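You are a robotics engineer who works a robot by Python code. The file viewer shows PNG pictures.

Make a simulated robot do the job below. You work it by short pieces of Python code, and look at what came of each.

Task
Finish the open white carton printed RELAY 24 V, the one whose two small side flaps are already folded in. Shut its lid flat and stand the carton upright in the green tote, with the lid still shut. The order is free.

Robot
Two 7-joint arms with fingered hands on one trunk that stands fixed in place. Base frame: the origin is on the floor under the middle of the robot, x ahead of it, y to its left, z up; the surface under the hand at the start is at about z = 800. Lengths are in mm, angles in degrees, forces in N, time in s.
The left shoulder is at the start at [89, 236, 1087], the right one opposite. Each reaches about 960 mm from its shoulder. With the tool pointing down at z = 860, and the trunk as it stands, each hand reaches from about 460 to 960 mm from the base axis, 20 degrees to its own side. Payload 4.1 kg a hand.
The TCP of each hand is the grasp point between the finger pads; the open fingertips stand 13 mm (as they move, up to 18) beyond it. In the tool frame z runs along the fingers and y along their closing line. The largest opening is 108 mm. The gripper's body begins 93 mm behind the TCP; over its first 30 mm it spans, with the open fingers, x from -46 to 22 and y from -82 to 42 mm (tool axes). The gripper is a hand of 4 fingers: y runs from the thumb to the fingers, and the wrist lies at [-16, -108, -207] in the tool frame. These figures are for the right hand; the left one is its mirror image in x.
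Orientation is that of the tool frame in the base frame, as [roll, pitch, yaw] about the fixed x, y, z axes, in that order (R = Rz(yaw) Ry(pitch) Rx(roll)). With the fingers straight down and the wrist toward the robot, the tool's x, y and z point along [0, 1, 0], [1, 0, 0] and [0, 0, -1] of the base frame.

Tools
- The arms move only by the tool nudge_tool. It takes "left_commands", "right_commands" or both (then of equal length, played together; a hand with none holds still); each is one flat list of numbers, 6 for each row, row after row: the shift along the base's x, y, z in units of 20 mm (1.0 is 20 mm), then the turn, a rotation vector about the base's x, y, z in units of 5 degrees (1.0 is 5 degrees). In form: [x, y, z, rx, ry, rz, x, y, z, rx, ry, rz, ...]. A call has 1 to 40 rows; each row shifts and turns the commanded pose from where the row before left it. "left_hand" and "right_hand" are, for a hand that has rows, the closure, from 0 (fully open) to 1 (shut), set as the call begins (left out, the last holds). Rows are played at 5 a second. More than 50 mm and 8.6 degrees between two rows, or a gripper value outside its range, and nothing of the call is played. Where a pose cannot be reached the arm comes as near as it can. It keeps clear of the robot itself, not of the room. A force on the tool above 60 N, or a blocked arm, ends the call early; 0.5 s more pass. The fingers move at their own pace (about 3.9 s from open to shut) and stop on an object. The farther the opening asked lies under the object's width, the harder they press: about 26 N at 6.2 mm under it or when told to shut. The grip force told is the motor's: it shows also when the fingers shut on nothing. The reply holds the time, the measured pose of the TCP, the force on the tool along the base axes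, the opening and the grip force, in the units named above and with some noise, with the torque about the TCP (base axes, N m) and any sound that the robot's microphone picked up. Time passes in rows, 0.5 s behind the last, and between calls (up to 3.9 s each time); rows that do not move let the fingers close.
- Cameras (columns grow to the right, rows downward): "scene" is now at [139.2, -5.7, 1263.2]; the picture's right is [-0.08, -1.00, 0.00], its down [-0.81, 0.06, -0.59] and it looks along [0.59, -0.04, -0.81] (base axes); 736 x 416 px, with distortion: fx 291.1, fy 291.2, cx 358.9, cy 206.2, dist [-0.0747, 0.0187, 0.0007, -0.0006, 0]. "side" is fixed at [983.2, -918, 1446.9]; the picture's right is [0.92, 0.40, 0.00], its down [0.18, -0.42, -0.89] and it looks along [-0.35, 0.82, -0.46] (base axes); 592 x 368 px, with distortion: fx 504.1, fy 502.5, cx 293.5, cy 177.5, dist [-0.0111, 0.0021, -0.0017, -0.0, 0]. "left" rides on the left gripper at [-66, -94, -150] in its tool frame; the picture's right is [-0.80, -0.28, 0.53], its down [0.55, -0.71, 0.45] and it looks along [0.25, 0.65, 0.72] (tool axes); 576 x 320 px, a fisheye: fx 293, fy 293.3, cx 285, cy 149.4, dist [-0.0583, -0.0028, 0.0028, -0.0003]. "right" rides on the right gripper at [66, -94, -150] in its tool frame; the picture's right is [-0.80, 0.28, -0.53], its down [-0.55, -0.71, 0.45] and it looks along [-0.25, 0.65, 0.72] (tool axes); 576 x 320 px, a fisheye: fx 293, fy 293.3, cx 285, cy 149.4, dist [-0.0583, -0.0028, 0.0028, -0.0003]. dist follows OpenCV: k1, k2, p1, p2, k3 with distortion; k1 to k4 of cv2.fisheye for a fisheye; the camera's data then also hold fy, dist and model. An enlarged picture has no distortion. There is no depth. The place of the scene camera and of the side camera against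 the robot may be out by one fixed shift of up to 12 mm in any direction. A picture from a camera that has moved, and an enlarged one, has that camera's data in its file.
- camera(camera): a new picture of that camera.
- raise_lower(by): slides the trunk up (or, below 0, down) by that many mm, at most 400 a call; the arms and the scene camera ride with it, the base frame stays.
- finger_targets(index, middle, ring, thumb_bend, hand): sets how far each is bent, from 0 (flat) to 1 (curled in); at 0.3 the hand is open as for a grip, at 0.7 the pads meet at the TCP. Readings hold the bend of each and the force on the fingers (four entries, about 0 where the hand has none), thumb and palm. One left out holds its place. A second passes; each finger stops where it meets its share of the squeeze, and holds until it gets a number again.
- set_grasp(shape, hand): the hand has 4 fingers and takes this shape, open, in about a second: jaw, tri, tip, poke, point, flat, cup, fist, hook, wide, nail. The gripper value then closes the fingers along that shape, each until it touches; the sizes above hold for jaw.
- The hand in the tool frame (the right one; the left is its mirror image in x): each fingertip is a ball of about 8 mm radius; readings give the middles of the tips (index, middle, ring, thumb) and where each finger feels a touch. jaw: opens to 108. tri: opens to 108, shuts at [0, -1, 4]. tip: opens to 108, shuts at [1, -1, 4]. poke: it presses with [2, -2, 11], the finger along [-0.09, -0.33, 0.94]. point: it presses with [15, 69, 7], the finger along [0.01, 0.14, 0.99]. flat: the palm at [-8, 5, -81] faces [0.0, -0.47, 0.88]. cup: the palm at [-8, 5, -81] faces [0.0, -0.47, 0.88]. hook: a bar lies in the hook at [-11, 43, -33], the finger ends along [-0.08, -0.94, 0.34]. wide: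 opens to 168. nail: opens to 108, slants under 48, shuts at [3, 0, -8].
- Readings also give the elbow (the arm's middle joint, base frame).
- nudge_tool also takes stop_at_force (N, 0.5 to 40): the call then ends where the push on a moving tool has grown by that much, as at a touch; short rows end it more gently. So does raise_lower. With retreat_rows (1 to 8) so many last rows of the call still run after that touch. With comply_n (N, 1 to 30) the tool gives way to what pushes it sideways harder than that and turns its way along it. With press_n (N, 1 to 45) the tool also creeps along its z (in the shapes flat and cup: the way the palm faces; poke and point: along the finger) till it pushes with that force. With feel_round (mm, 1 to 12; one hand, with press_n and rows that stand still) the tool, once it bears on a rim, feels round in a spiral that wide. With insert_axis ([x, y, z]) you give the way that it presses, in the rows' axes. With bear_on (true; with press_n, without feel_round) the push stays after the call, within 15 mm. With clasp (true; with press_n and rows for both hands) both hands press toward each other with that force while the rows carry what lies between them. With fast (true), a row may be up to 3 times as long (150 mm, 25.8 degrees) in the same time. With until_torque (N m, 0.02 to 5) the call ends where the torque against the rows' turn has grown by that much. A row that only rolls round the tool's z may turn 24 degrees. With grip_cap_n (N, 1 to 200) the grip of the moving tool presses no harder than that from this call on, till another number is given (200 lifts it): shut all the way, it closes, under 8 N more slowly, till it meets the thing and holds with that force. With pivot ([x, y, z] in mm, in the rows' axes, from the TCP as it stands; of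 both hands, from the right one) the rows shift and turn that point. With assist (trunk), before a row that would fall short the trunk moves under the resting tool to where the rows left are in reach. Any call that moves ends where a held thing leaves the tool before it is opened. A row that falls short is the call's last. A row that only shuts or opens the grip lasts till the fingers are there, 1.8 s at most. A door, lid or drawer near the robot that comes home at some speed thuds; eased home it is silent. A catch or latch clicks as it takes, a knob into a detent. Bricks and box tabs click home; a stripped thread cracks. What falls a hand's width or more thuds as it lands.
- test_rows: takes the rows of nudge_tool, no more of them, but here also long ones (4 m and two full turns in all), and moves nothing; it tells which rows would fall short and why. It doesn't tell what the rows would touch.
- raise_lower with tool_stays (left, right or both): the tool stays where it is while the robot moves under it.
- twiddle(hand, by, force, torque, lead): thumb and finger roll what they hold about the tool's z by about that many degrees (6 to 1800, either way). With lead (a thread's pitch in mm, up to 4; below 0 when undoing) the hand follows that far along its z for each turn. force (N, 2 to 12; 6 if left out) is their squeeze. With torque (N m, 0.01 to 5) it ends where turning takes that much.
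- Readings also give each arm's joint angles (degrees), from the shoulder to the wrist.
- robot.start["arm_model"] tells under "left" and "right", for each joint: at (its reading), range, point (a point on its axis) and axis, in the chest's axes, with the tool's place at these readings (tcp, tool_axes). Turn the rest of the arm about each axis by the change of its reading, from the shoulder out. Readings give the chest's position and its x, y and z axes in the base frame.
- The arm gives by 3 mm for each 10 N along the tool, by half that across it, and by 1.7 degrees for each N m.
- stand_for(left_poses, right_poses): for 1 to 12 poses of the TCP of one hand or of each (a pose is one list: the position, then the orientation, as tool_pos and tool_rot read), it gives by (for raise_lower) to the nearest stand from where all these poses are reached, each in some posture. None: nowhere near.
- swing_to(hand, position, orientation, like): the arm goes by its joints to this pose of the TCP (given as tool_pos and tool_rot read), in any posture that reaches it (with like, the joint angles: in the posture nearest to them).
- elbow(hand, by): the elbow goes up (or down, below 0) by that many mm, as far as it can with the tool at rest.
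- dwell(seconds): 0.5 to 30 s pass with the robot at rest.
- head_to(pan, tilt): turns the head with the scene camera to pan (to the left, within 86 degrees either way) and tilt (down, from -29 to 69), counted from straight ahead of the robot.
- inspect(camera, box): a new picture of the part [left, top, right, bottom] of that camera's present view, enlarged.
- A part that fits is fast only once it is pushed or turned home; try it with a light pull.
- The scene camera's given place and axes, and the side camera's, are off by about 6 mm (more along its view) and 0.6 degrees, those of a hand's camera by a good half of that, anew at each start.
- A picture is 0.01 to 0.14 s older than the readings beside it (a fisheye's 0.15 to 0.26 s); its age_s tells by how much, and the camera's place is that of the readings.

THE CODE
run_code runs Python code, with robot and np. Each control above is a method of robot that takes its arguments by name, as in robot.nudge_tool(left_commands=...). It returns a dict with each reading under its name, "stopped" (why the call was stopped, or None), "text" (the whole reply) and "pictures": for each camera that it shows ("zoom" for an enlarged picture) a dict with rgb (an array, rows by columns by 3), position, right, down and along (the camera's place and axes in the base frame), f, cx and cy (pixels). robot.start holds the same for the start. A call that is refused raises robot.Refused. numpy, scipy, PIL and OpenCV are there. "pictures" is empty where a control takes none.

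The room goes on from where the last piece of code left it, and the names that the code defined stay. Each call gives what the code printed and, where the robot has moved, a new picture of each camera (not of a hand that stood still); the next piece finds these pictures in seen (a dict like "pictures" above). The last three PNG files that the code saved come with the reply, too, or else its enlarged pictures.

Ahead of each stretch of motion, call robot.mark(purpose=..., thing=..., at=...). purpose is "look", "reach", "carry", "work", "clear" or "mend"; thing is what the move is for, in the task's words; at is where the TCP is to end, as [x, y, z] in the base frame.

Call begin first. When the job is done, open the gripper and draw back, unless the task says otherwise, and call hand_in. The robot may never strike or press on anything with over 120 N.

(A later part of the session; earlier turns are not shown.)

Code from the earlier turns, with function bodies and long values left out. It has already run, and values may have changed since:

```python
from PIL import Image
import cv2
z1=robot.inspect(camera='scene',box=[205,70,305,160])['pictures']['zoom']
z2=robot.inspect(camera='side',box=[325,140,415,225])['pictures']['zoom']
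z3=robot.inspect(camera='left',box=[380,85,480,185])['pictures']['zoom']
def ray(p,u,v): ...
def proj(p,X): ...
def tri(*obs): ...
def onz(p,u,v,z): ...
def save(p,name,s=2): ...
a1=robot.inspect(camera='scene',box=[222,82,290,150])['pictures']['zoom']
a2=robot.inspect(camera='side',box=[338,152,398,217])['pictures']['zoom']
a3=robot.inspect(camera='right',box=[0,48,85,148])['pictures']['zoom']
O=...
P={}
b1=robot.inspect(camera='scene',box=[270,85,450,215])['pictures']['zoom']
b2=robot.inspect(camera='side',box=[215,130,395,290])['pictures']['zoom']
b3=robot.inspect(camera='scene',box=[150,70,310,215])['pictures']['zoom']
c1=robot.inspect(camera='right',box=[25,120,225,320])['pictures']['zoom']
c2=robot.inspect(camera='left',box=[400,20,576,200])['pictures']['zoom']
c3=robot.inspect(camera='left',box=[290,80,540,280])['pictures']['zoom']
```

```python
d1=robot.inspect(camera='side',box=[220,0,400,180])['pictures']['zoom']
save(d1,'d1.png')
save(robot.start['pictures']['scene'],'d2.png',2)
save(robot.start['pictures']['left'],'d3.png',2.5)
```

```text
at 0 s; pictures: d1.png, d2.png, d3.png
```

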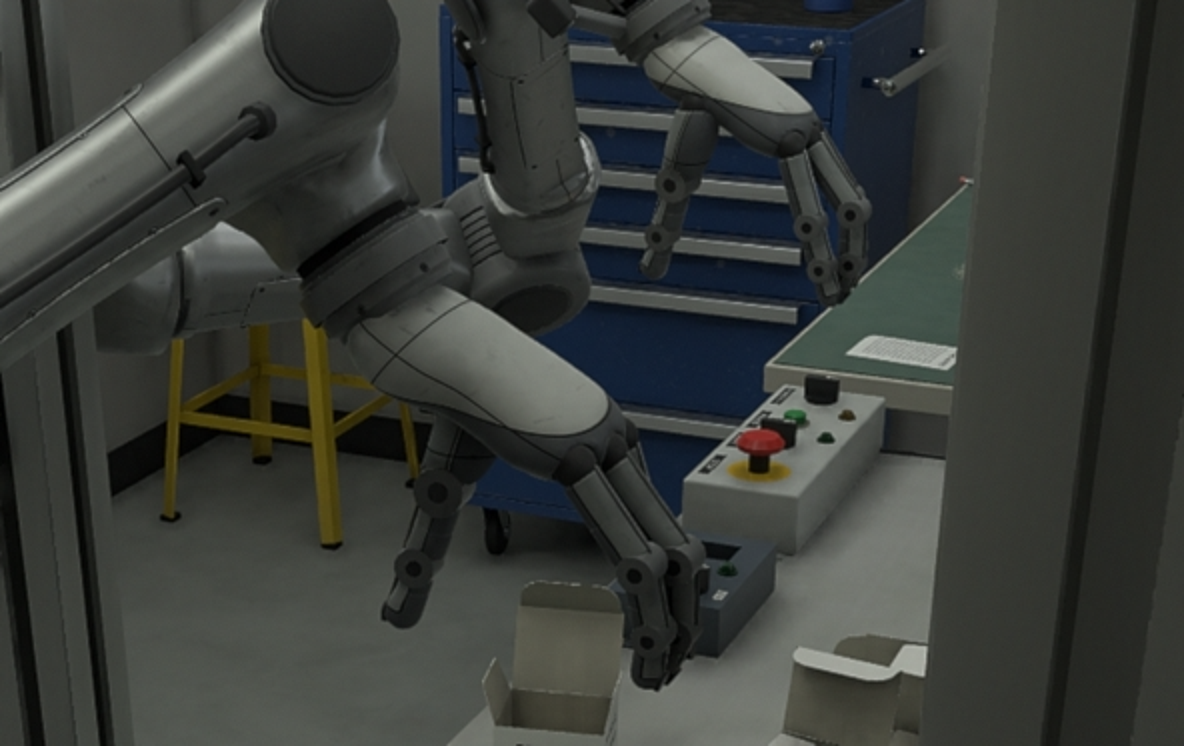

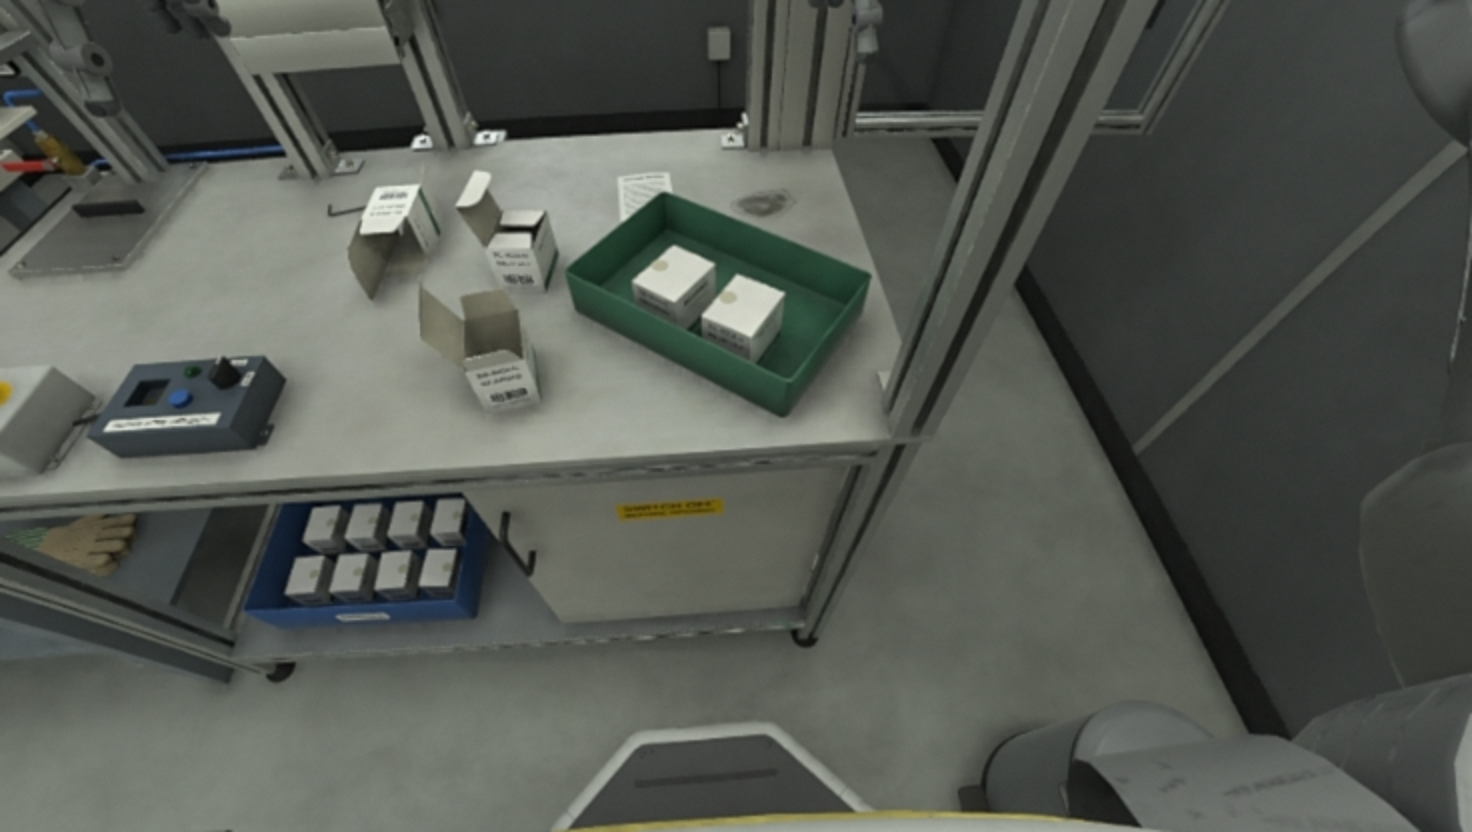

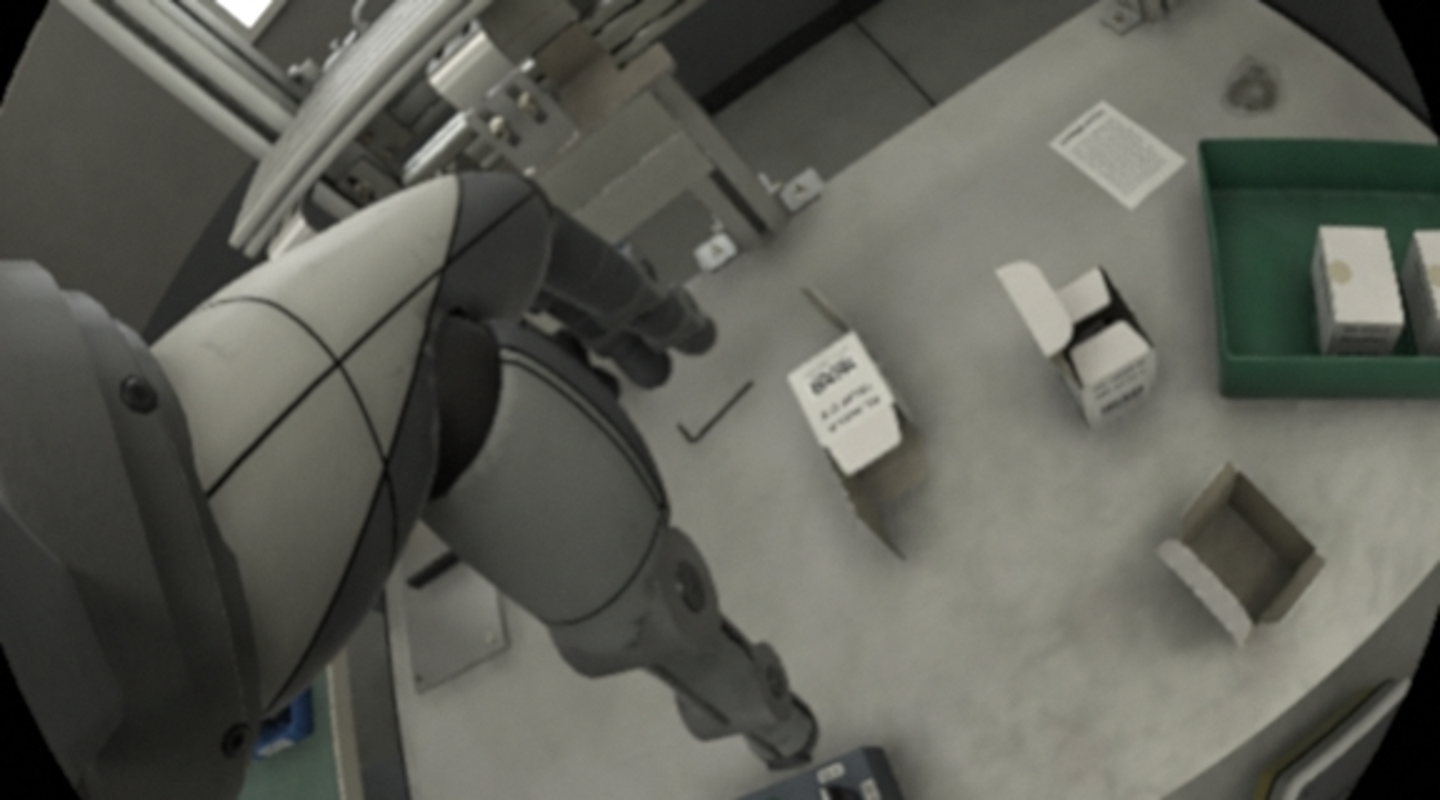

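```python
from scipy.spatial.transform import Rotation as Ro
from PIL import ImageDraw
def Rm(r): return Ro.from_euler('xyz',r,degrees=True).as_matrix()
def tips(s,h): return np.array(s[h+'_tool_pos'])+np.array(s[h+'_fingertips'])@Rm(s[h+'_tool_rot']).T
S0=robot.start
ims=[];TZ={}
for cam in ('scene','side'):
  for h in ('left','right'):
    T=tips(S0,h);u,v=proj(S0['pictures'][cam],T[3])[0]
    z=robot.inspect(camera=cam,box=[max(0,u-22),max(0,v-22),u+22,v+22])['pictures']['zoom'];TZ[cam,h]=z
    im=Image.fromarray(z['rgb']);d=ImageDraw.Draw(im)
    for t in T:
        u,v=proj(z,t)[0];r=8*z['f']/((t-z['position'])@z['along']);d.ellipse([u-r,v-r,u+r,v+r],outline='red')
    print(cam,h,u,v,r)
    ims.append(im)
W=Image.new('RGB',(1472,832))
for i,im in enumerate(ims): W.paste(im,(736*(i%2),416*(i//2)))
W=W.point(lambda x:min(255,int(255*(x/255)**0.7)))
W.save('t.png')
ims=[]
for h in ('left','right'):
  for k in (0,3):
    T=tips(S0,h);u,v=proj(S0['pictures'][h],T[k])[0]
    z=robot.inspect(camera=h,box=[max(0,u-35),max(0,v-35),u+35,min(320,v+35)])['pictures']['zoom'];TZ[h,k]=z
    im=Image.fromarray(z['rgb']);d=ImageDraw.Draw(im)
    for t in T:
        dd=t-z['position'];dd/=np.linalg.norm(dd);e1=np.cross(dd,[0,0,1]);e1/=np.linalg.norm(e1);e2=np.cross(dd,e1)
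        q=proj(z,[t+8*(e1*np.cos(a)+e2*np.sin(a)) for a in np.linspace(0,6.29,30)]);d.line([tuple(x) for x in q],fill='red')
    print(h,k,proj(z,T[k]))
    ims.append(im)
W=Image.new('RGB',(1152,1152))
for i,im in enumerate(ims): W.paste(im,(576*(i%2),576*(i//2)))
W=W.point(lambda x:min(255,int(255*(x/255)**0.7)))
W.save('t2.png')
```

```text
scene left 364.63462591264306 206.53450077232037 59.27884831826029
scene right 365.63727659296103 210.8337494868631 46.90950948247055
side left 296.3214439341124 186.9362134657979 25.37120696556096
side right 296.029700149074 186.28540861267822 37.09243671531953
left 0 [[288.29877129 290.60545606]]
left 3 [[274.26741489 324.35988695]]
right 0 [[285.88913866 290.44535434]]
right 3 [[297.91885967 326.8506355 ]]
at 0 s; pictures: t.png, t2.png
```

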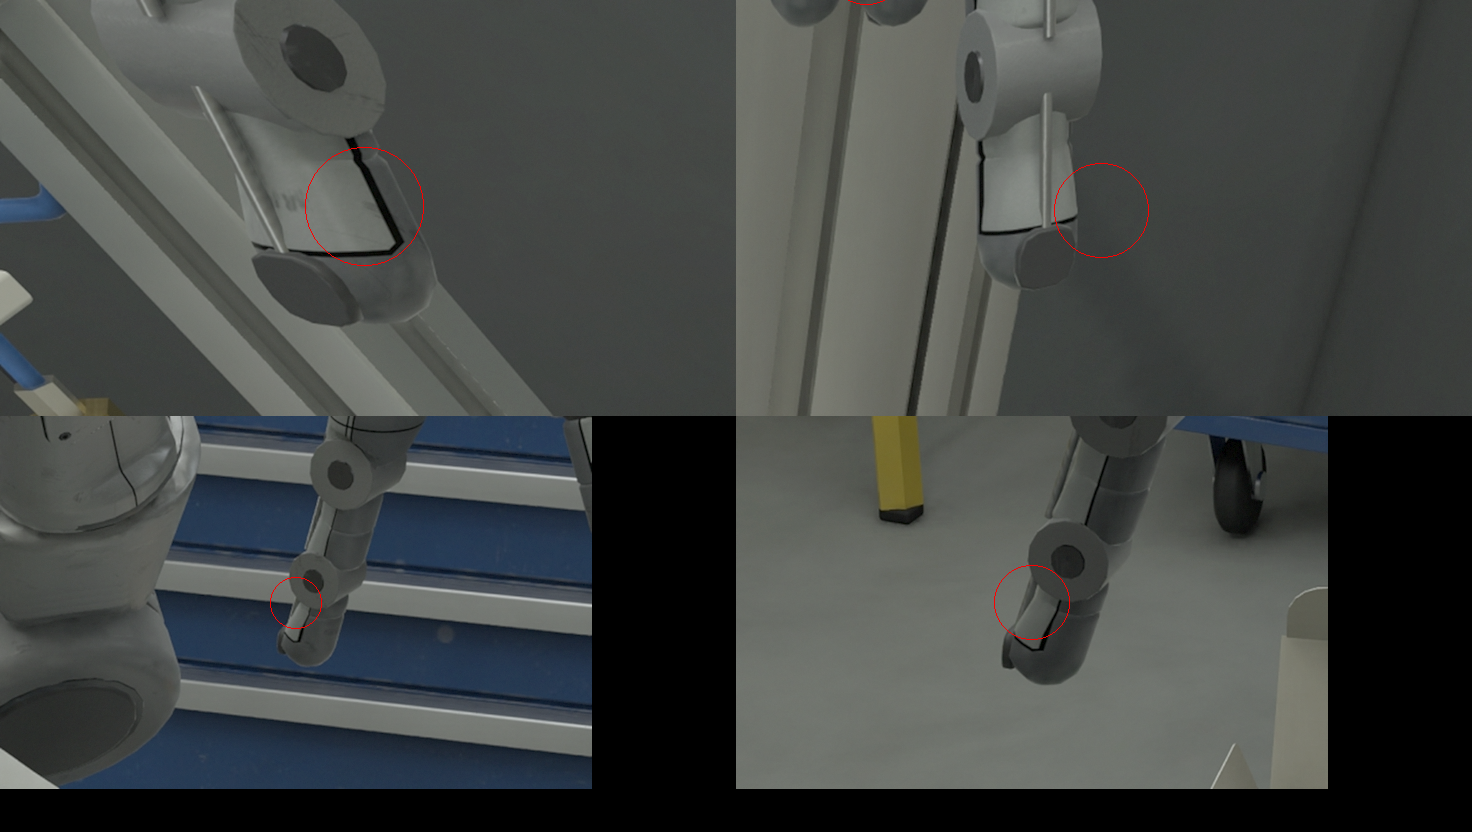

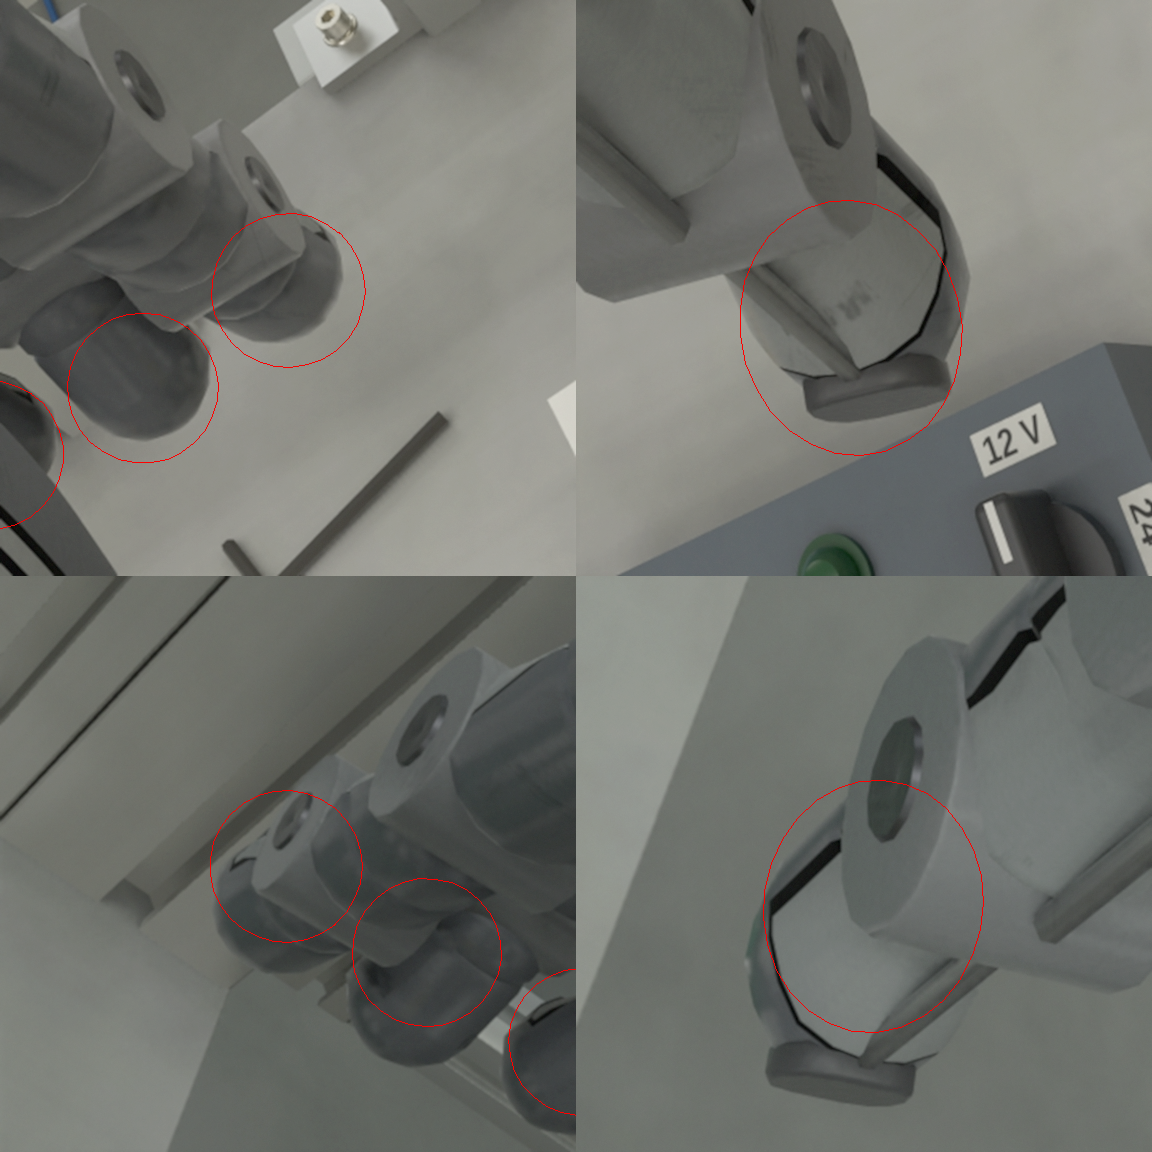

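```python
from scipy.optimize import least_squares
for z in (z1,a1,b1,b3,TZ['scene','left'],TZ['scene','right']): z['cam']='scene'
for z in (z2,a2,b2,d1,TZ['side','left'],TZ['side','right']): z['cam']='side'
for z in (z3,c2,c3,TZ['left',0],TZ['left',3]): z['cam']='left'
for z in (a3,c1,TZ['right',0],TZ['right',3]): z['cam']='right'
for k,p in S0['pictures'].items(): p['cam']=k
O.update({
'T1a':[(b1,458,362),(b2,594,318),(c1,510,221),(c3,931,338)],
'T1b':[(b1,588,248),(b2,661,380),(c1,682,177),(c3,908,196)],
'T1c':[(b1,720,308),(b2,561,408),(c1,708,264),(c3,1131,173)],
'T1d':[(b1,594,429),(b2,496,343),(c1,533,329),(c2,883,948)],
'T2a':[(b1,678,469),(b2,437,358),(c1,546,397),(c2,992,947)],
'T2b':[(b1,790,341),(b2,507,423),(c1,721,311),(c2,936,842)],
'T2c':[(b1,939,401),(b2,409,455),(c1,758,404),(c2,1127,817)],
'T2d':[(b1,835,538),(b2,336,387),(c1,585,513)],
'B_FR':[(b3,918,496),(b2,629,221),(c3,692,547),(c1,162,151)],
'B_NR':[(b3,936,634),(b2,505,208),(c3,908,686)],
'B_NH':[(b3,769,668),(b2,527,168),(c3,778,783)],
'B_FH':[(b3,762,526),(b2,643,177)],
'B_bNR':[(b3,984,750),(b2,505,309),(c1,93,342)],
'B_LF':[(b3,637,402),(c3,543,638)],'B_LN':[(b3,639,577),(c3,757,811)],
'B_flapF':[(b3,868,437),(c3,669,534)],
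'pFL':[(b1,410,27),(c3,387,146),(a1,1369,100)],'pFR':[(b1,574,14),(c3,479,76)],
'pNR':[(c3,611,139),(c1,822,59)],'pNL':[(c3,502,217),(c1,739,16),(a1,1390,363)],
'Y_FR':[(a1,175,121),(a3,579,214),(c3,135,376)],'Y_NR':[(a1,97,314),(a3,284,284)],'Y_FL':[(a3,357,75),(b3,504,146),(c3,67,421)],
'Y_flap':[(a3,762,142),(b3,638,72),(c3,82,329)],
})
TL=tips(S0,'left');TR=tips(S0,'right')
KN=[(TZ['scene','left'],TL[3],348,252),(TZ['scene','right'],TR[3],291,238),(TZ['side','left'],TL[3],310,225),(TZ['side','right'],TR[3],312,232),
(TZ['left',0],TL[0],267,266),(TZ['left',0],TL[1],135,365),(TZ['left',3],TL[3],282,280),
(TZ['right',0],TR[0],290,322),(TZ['right',0],TR[1],422,416),(TZ['right',3],TR[3],284,386)]
cams=['scene','side','left','right']
CAL={c:np.zeros(6) for c in cams}
def cor(p,cam=None,cal=None):
    c=(cal or CAL)[cam or p['cam']]
    A=np.stack([p['right'],p['down'],p['along']],1)
    q=dict(p);q['position']=np.array(p['position'])+A@c[:3]
    A2=A@Ro.from_rotvec(np.radians(c[3:])).as_matrix()
    q['right'],q['down'],q['along']=A2.T
    return q
keys=list(O)
def res(x):
    cal={c:x[6*i:6*i+6] for i,c in enumerate(cams)}
    r=[]
    for k in keys:
        rs=[ray(cor(p,cal=cal),u/2-.25,v/2-.25) for p,u,v in O[k]]
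        Ms=[np.eye(3)-np.outer(d,d) for o,d in rs]
        X=np.linalg.solve(sum(Ms),sum(M@o for M,(o,d) in zip(Ms,rs)));P[k]=X
        for M,(o,d) in zip(Ms,rs): r+=list(M@(X-o)/0.4)
    for p,X,u,v in KN:
        o,d=ray(cor(p,cal=cal),u,v);r+=list((np.eye(3)-np.outer(d,d))@(X-o)/1.0)
    for c in cams:
        s=(7,.5) if c in('scene','side') else (2.5,.3)
        r+=list(cal[c][:3]/s[0])+list(cal[c][3:]/s[1])
    for grp in (['bNR','bFR','B_bNR','pFL','pFR','pNR','pNL'],['NH','NR','FH','FR','B_FR','B_NR','B_NH','B_FH'],['T1a','T1b','T1c','T1d','T2a','T2b','T2c','T2d']):
        zz=np.array([P[k][2] for k in grp]);r+=list((zz-zz.mean())/0.7)
    return np.array(r)
sol=least_squares(res,np.zeros(24),loss='soft_l1')
r=res(sol.x);print(np.sqrt((r**2).mean()))
CAL={c:sol.x[6*i:6*i+6] for i,c in enumerate(cams)}
np.set_printoptions(precision=2,suppress=True,linewidth=150)
print(CAL)
for k in keys: print(k,tri(*[(cor(p),u/2-.25,v/2-.25) for p,u,v in O[k]]))
for p,X,u,v in KN:
    o,d=ray(cor(p),u,v);print(p['cam'],(np.eye(3)-np.outer(d,d))@(X-o))
```

```text
0.6779148803486074
{'scene': array([10.23, -0.79, -5.67,  0.04, -0.09,  0.14]), 'side': array([-1.28, -9.13, -3.74,  0.04, -0.11, -0.19]), 'left': array([ 0.08,  2.61, -3.22,  0.19,  0.2 ,  0.15]), 'right': array([ 1.9 , -4.81,  0.13, -0.22, -0.43,  0.13])}
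NH (array([668.7, 200.5, 867.3]), [0.3, 0.5, 0.4, 0.2])
NR (array([662.2, 147.2, 867.5]), [0.2, 0.2, 0.3, 0.1])
FH (array([737.4, 192.4, 867.2]), [0.7, 0.1, 0.8])
FR (array([730.7, 139. , 867.6]), [0.3, 0.2, 0.4, 0.1])
LN (array([670.9, 215.3, 919. ]), [0.5, 0.2, 0.3, 0.1])
LF (array([738.6, 206.8, 919.3]), [0.4, 0.5, 0.1, 0.1])
bNR (array([661.5, 146.8, 803.4]), [0.0, 0.2, 0.2])
bFR (array([731. , 138.7, 802.8]), [0.8, 0.4, 0.4])
T1a (array([595.8,  37.6, 870.8]), [0.2, 0.1, 0.4, 0.3])
T1b (array([649. ,  -6.6, 871.4]), [0.4, 0.2, 0.7, 0.3])
T1c (array([614.6, -49.1, 871.2]), [0.4, 0.1, 0.5, 0.2])
T1d (array([560.8,  -5.4, 870.9]), [0.1, 0.1, 0.4, 0.2])
T2a (array([540.2, -30.1, 870.9]), [0.9, 0.3, 0.4, 0.7])
T2b (array([596.8, -70.7, 871.1]), [0.4, 0.5, 0.1, 0.3])
T2c (array([ 565.9, -114.7,  870.9]), [0.5, 1.0, 0.3, 0.6])
T2d (array([508.6, -75.1, 871.2]), [0.1, 0.2, 0.3])
B_FR (array([569.5, 150.6, 867.1]), [0.2, 0.3, 0.3, 0.2])
B_NR (array([501.9, 136.4, 867.5]), [0.4, 0.4, 0.5])
B_NH (array([491.6, 188.8, 867.2]), [0.5, 0.1, 0.5])
B_FH (array([557.5, 203.3, 867.9]), [0.1, 0.1])
B_bNR (array([501.7, 136.1, 803.6]), [0.3, 0.4, 0.6])
B_LF (array([553.9, 223.1, 926.4]), [2.3, 2.3])
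B_LN (array([487. , 209.3, 916.9]), [0.3, 0.3])
B_flapF (array([571.4, 160.6, 893.4]), [0.1, 0.1])
pFL (array([898. ,  70.2, 803.7]), [0.2, 0.1, 0.3])
pFR (array([904.1,  -3.4, 802.8]), [0.2, 0.2])
pNR (array([799.4,  -9.7, 803.7]), [0.3, 0.3])
pNL (array([794.4,  62.9, 803.1]), [0.2, 0.1, 0.2])
Y_FR (array([798.4, 301.9, 871.1]), [0.4, 0.1, 0.4])
Y_NR (array([734.1, 302.2, 870.6]), [0.0, 0.0])
Y_FL (array([797.4, 355.2, 872.3]), [0.2, 0.4, 0.3])
Y_flap (array([862.9, 316.2, 866.7]), [0.4, 0.6, 0.5])
scene [-0.    0.18  0.41]
scene [-0.17 -0.91  0.3 ]
side [0.31 0.36 0.89]
side [0.06 0.07 0.08]
left [-1.   -0.62 -1.24]
left [-0.58  0.19 -0.5 ]
left [0.85 0.85 0.57]
right [-0.6   0.15 -0.64]
right [ 0.33 -0.09  0.36]
right [ 0.32 -0.33  0.22]
at 0 s; pictures: none, as the robot has not moved
```

```python
ea=(P['FH']-P['NH']+P['FR']-P['NR']);ea[2]=0;ea/=np.linalg.norm(ea);eb=np.array([ea[1],-ea[0],0]);ez=np.array([0,0,1.])
H0=(P['NH']+P['FH'])/2
print(ea,eb,H0,np.degrees(np.arctan2(ea[1],ea[0])))
def loc(X): return np.array([(X-H0)@ea,(X-H0)@eb,X[2]-H0[2]])
def sect(*obs):
    A=[];b=[]
    for p,u,v in obs:
        o,d=ray(p,u,v);o2=loc(o)[1:];d2=np.array([d@eb,d[2]]);n=np.array([-d2[1],d2[0]]);n/=np.linalg.norm(n);A.append(n);b.append(n@o2)
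    x=np.linalg.lstsq(np.array(A),np.array(b),rcond=None)[0];return x,np.array(A)@x-b
def X2(*o): return [(cor(p),u/2-.25,v/2-.25) for p,u,v in o]
print('tuck tip',sect(*X2((a1,572,170),(a2,600,117),(a3,540,488),(z3,406,446))))
print('lid edge',sect(*X2((a1,455,155),(a2,640,81),(a3,430,418),(z3,274,518))))
for k in ('NH','NR','FH','FR','LN','LF'): print(k,loc(P[k]))
print('near flap tip',loc(tri(*X2((a1,853,436),(a2,484,390),(a3,741,743),(z3,704,536)))[0]))
print('far flap tip',loc(tri(*X2((a1,874,381),(a2,552,408),(a3,815,711),(z3,644,470)))[0]))
for n,o in {'tote NL':[(b1,246,327),(b2,702,286),(c1,433,105),(c3,655,398)],'tote FL':[(b1,558,76),(b2,901,440),(c1,793,47),(c3,642,106)],'tote FR':[(b1,1213,340),(b2,372,610),(c1,933,405)],'tote NR':[(b1,952,680),(b2,221,418),(c1,560,674)]}.items():
    P[n],e=tri(*X2(*o));print(n,P[n],e)
print('floor FL',tri(*X2((b1,568,203),(c1,783,82),(c3,652,178))))
print('floor NL',tri(*X2((b2,705,377),(c1,484,141))))
sc=cor(S0['pictures']['scene'])
for n,(u,v) in {'post front':(890,436),'post front r':(930,436),'post front back':(884,400),'back col l':(750,150),'back col r':(835,150),'mid post':(450,150),'left post':(315,178),'plate':(125,268),'plate2':(208,165),'front edge L':(0,503),'tester':(285,380)}.items(): print(n,onz(sc,u/2,v/2,803))
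print('lying lid',tri(*X2((b3,497,466),(c3,196,620))),onz(cor(b3),421/2,322/2,871),onz(cor(b3),565/2,272/2,871))
save(S0['pictures']['side'],'d1.png',2.5);save(S0['pictures']['right'],'d2.png',2.5)
```

```text
[ 0.99 -0.12  0.  ] [-0.12 -0.99  0.  ] [703.06 196.49 867.25] -6.793922692963235
tuck tip (array([ 7.79, 51.9 ]), array([ 0.17,  0.06, -0.23,  0.01]))
lid edge (array([-14.32,  52.11]), array([ 0.1 , -0.39,  0.39, -0.18]))
NH [-34.61   0.04   0.09]
NR [-34.7   53.74   0.21]
FH [34.61 -0.04 -0.09]
FR [34.26 53.81  0.36]
LN [-34.13 -14.85  51.78]
LF [ 34.03 -14.44  52.06]
near flap tip [-8.52 44.81 -0.45]
far flap tip [ 7.99 44.76 -0.45]
tote NL [629.4 110.5 860.1] [1.3, 1.8, 0.8, 2.3]
tote FL [766.1   2.5 861.2] [0.3, 0.9, 1.7, 1.5]
tote FR [ 598.  -211.8  860.3] [0.9, 0.4, 1.0]
tote NR [ 461.5 -104.5  859. ] [0.3, 0.3, 0.1]
floor FL (array([759.4,   1.1, 808.6]), [1.3, 1.4, 1.2])
floor NL (array([632.6, 104.2, 807.9]), [0.7, 0.7])
post front [ 432.1 -204.3  803. ]
post front r [ 429.  -243.5  803. ]
post front back [ 475.5 -209.1  803. ]
back col l [ 956.  -126.4  803. ]
back col r [ 947.8 -254.7  803. ]
mid post [1003.4  332.   803. ]
left post [951.2 524.8 803. ]
plate [767.8 716.  803. ]
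plate2 [1013.9  718.6  803. ]
front edge L [420.8 648.6 803. ]
tester [552.5 419.1 803. ]
lying lid (array([665. , 352.8, 808.3]), [0.4, 0.4]) [678.2 355.3 871. ] [706.1 307.1 871. ]
at 0 s; pictures: d1.png, d2.png
```

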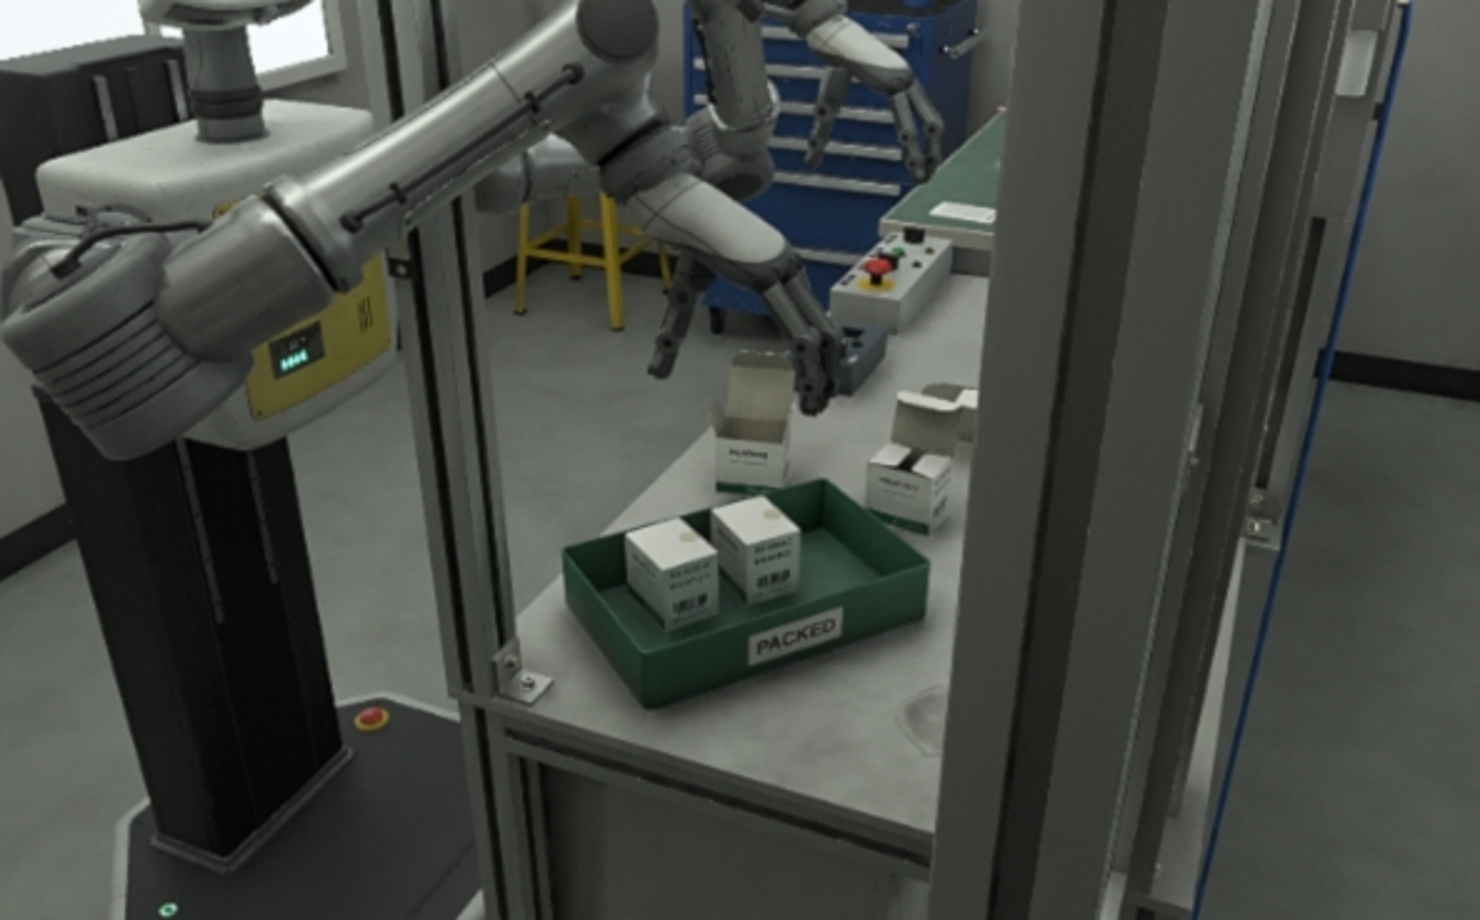

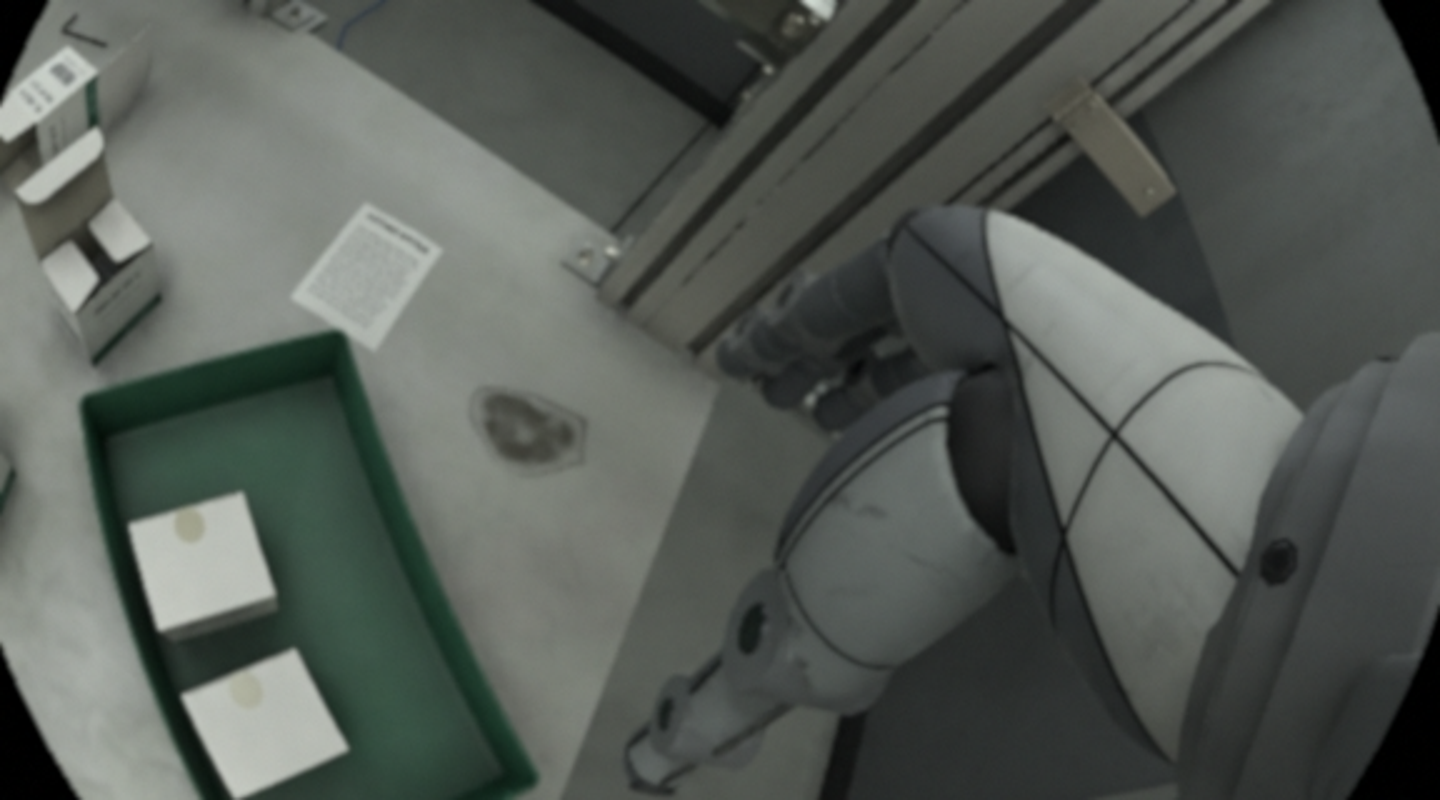

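```python
from scipy.interpolate import PchipInterpolator
def mkrows(p0,R0,ps,Rs):
    rows=[];p=np.array(p0,float);R=R0
    for q,Q in zip(ps,Rs):
        rows+=list((np.array(q)-p)/20)+list(np.degrees(Ro.from_matrix(Q@R.T).as_rotvec())/5);p=np.array(q,float);R=Q
    return [float(x) for x in rows]
def path(p0,R0,wps,R1,n,rspan=(0,1)):
    W=np.array([p0]+list(wps),float);s=np.r_[0,np.cumsum(np.linalg.norm(np.diff(W,axis=0),axis=1))];s/=s[-1]
    f=PchipInterpolator(s,W);t=np.arange(1,n+1)/n;t=t*t*(3-2*t)
    rv=Ro.from_matrix(R1@R0.T).as_rotvec()
    tr=np.clip((t-rspan[0])/(rspan[1]-rspan[0]),0,1)
    return list(f(t)),[Ro.from_rotvec(rv*k).as_matrix()@R0 for k in tr]
def W3(a,b,z): return H0+a*ea+b*eb+z*ez
Rg=Rm([180,0,90-6.8]);Rt=Rm([180,0,90-38.3])
tu=P['tote FL']-P['tote NL']+P['tote FR']-P['tote NR'];tu[2]=0;tu/=np.linalg.norm(tu);tv=np.array([tu[1],-tu[0],0])
spot=P['tote NL']+95*tu+41*tv;print(tu,tv,spot)
p0=S0['left_tool_pos'];R0=Rm(S0['left_tool_rot'])
ps=[W3(0,-35,52),W3(0,0,52),W3(0,30,42),W3(0,45,10),W3(0,35,35),W3(0,35,-25),W3(0,35,60),np.r_[spot[:2],930],np.r_[spot[:2],845],np.r_[spot[:2],1000]]
Rs=[Rg]*7+[Rt]*3
print(robot.test_rows(left_commands=mkrows(p0,R0,ps,Rs))['text'])
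print(robot.stand_for(left_poses=[list(map(float,p))+list(map(float,Ro.from_matrix(R).as_euler('xyz',degrees=True))) for p,R in zip(ps,Rs)])['text'])
```

```text
[ 0.79 -0.62  0.  ] [-0.62 -0.79  0.  ] [678.64  19.5  860.1 ]
every row is in reach
left fingertips at the last pose, as now bent (base frame): [[720.0, -26.0, 997.0], [733.0, -12.0, 997.0], [744.0, 3.0, 1001.0], [634.0, 62.0, 999.0]]
by: 0.0
at 0 s; pictures: scene, side
```

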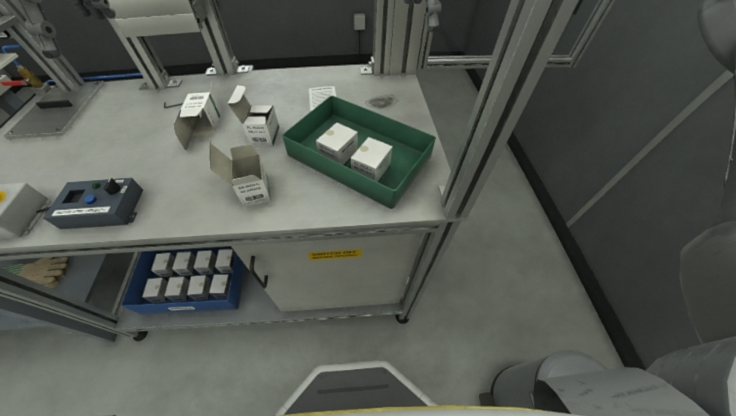

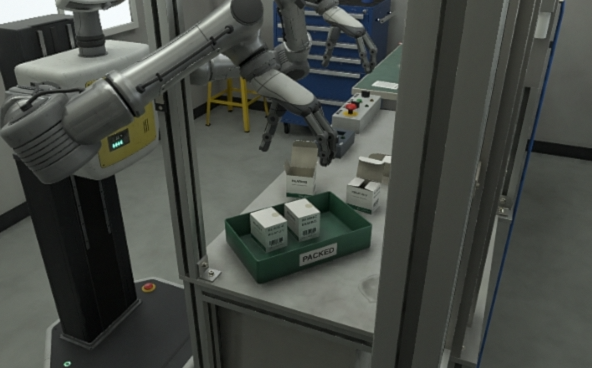

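```python
pre=W3(2,-34,52)
robot.mark(purpose='reach',thing='lid of the carton RELAY 24 V',at=[float(x) for x in pre])
S=robot.set_grasp(shape='poke',hand='left');print(S['text'])
```

```text
time_s: 1.6
left_tool_pos: [584.9, 335.1, 1110.9]
left_tool_rot: [-179.9, 0.0, 90.1]
left_ft_force: [-0.9, 0.0, -0.2]
left_ft_torque: [0.01, 0.02, 0.0]
left_finger_gap: 0.1
left_finger_force: 0.1
left_shape: poke
left_bend: [0.67, 0.9, 0.93, 1.0]
left_finger forces: [0.0, 0.0, 0.0, 0.1, 0.0, 0.1]
left_fingertips: [[-2.6, 5.6, 5.6], [9.9, -3.6, -45.5], [27.3, -6.8, -55.3], [-7.3, -0.8, -42.9]]
left_joint angles: [58.8, 62.2, -9.2, 121.7, 70.7, -115.2, 50.8]
left_elbow: [338.1, 525.3, 1056.9]
right_tool_pos: [656.5, -157.6, 1085.0]
right_tool_rot: [-180.0, 0.1, 90.0]
right_ft_force: [-0.9, 0.1, 0.2]
right_ft_torque: [-0.01, -0.01, 0.0]
right_finger_gap: 107.8
right_finger_force: 0.0
right_shape: jaw
right_bend: [0.3, 0.3, 0.3, 0.3]
right_finger forces: [0.0, 0.1, 0.1, 0.0, 0.0, 0.1]
right_fingertips: [[9.2, 61.3, 4.3], [-9.4, 62.8, 4.1], [-28.7, 61.6, 0.2], [-7.2, -61.3, 1.9]]
right_joint angles: [89.0, 57.9, -50.4, 92.2, -108.2, 92.5, -129.8]
right_elbow: [397.3, -451.7, 1180.8]
trunk travel left (down, up): [-584.0, 356.0]
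chest position: [4.8, 0.9, 1075.4]
chest axes: [[1.0, 0.0, -0.0042], [0.0, 1.0, -0.0005], [0.0042, 0.0005, 1.0]]
head pan, tilt: [-4.3, 53.8]
at 2 s; pictures: scene, left, side
```

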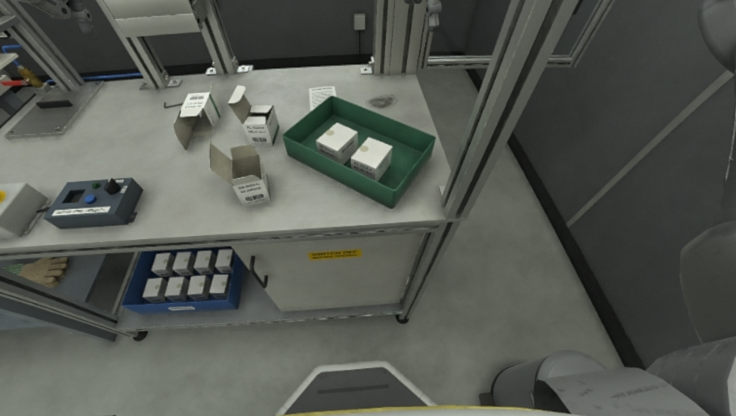

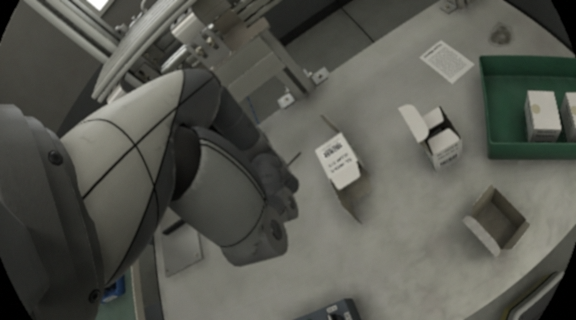

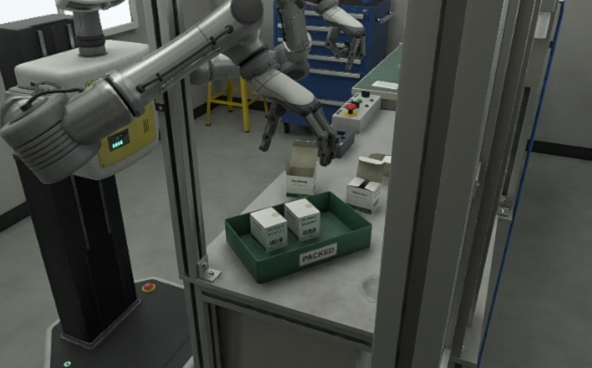

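```python
tipT=np.array([-2.6,5.6,5.6])
def tcp_for(ball,R): return np.array(ball)-R@tipT
def brief(S):
    print(S['stopped'],'t',S['time_s'])
    for k in S:
        if k.startswith('left_') or 'sound' in k or k=='chest position': print(' ',k,S[k])
    print([l for l in S['text'].split('\n') if not l.startswith(('left_','right_','chest','trunk','head','time'))])
def cur(S): return np.array(S['left_tool_pos']),Rm(S['left_tool_rot'])
p0,R0=cur(S)
goal=tcp_for(W3(0,-31,44),Rg)
robot.mark(purpose='reach',thing='lid of the carton RELAY 24 V',at=[float(x) for x in goal])
ps,Rs=path(p0,R0,[goal+np.array([-18,16,45]),goal],Rg,13)
S=robot.nudge_tool(left_commands=mkrows(p0,R0,ps,Rs));brief(S);print(goal)
def zoom(cam,X,half,S_=None):
    p=cor(robot.camera(camera=cam)['pictures'][cam],cam);u,v=proj(p,X)[0];h,w=p['rgb'].shape[:2]
    z=robot.inspect(camera=cam,box=[max(0,u-half),max(0,v-half),min(w,u+half),min(h,v+half)])['pictures']['zoom'];z['cam']=cam
    return cor(z)
def ov(z,name,pts=(),balls=(),s=2):
    im=Image.fromarray(z['rgb']).point(lambda x:int(255*(x/255)**0.8));im=im.resize((im.width*s,im.height*s),Image.BICUBIC);d=ImageDraw.Draw(im)
    for X in pts:
        u,v=(proj(z,X)[0]+.5)*s-.5;d.ellipse([u-3,v-3,u+3,v+3],outline='red')
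    for t in balls:
        dd=t-z['position'];dd/=np.linalg.norm(dd);e1=np.cross(dd,[0,0,1]);e1/=np.linalg.norm(e1);e2=np.cross(dd,e1)
        q=(proj(z,[t+8*(e1*np.cos(a)+e2*np.sin(a)) for a in np.linspace(0,6.29,30)])+.5)*s-.5;d.line([tuple(x) for x in q],fill='yellow')
    im.save(name)
def look3(X,pts,hs=(34,34,65)):
    Z={}
    for cam,h in zip(('scene','side','left'),hs):
        Z[cam]=zoom(cam,X,h);ov(Z[cam],cam+'_z.png',pts,tips(S,'left')[:1] if S['left_shape']=='poke' else tips(S,'left'))
    return Z
cpts=[P[k] for k in ('NH','NR','FH','FR','LN','LF','bNR','bFR')]
Z=look3(W3(0,15,10),cpts)
```

```text
None t 5.3
  left_tool_pos [699.7, 230.1, 916.6]
  left_tool_rot [179.9, -0.2, 83.2]
  left_ft_force [0.1, -0.8, 0.7]
  left_ft_torque [-0.01, 0.02, 0.02]
  left_finger_gap 0.1
  left_finger_force 0.2
  left_shape poke
  left_bend [0.71, 0.93, 0.95, 1.0]
  left_finger forces [0.1, 0.1, 0.0, 0.0, 0.0, 0.0]
  left_fingertips [[-2.3, 1.0, 3.4], [9.8, -4.1, -50.5], [26.9, -8.3, -60.3], [-6.2, -3.3, -43.6]]
  left_joint angles [55.2, 52.7, -39.2, 111.2, 50.4, -86.3, 50.1]
  left_elbow [362.4, 484.0, 987.8]
  chest position [5.8, 0.5, 1077.4]
["left joints allow a turn about the tool's z of: [150.0, -130.0]"]
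[701.47 230.52 916.85]
at 5 s; pictures: scene, left, side, scene_z.png, side_z.png, left_z.png
```

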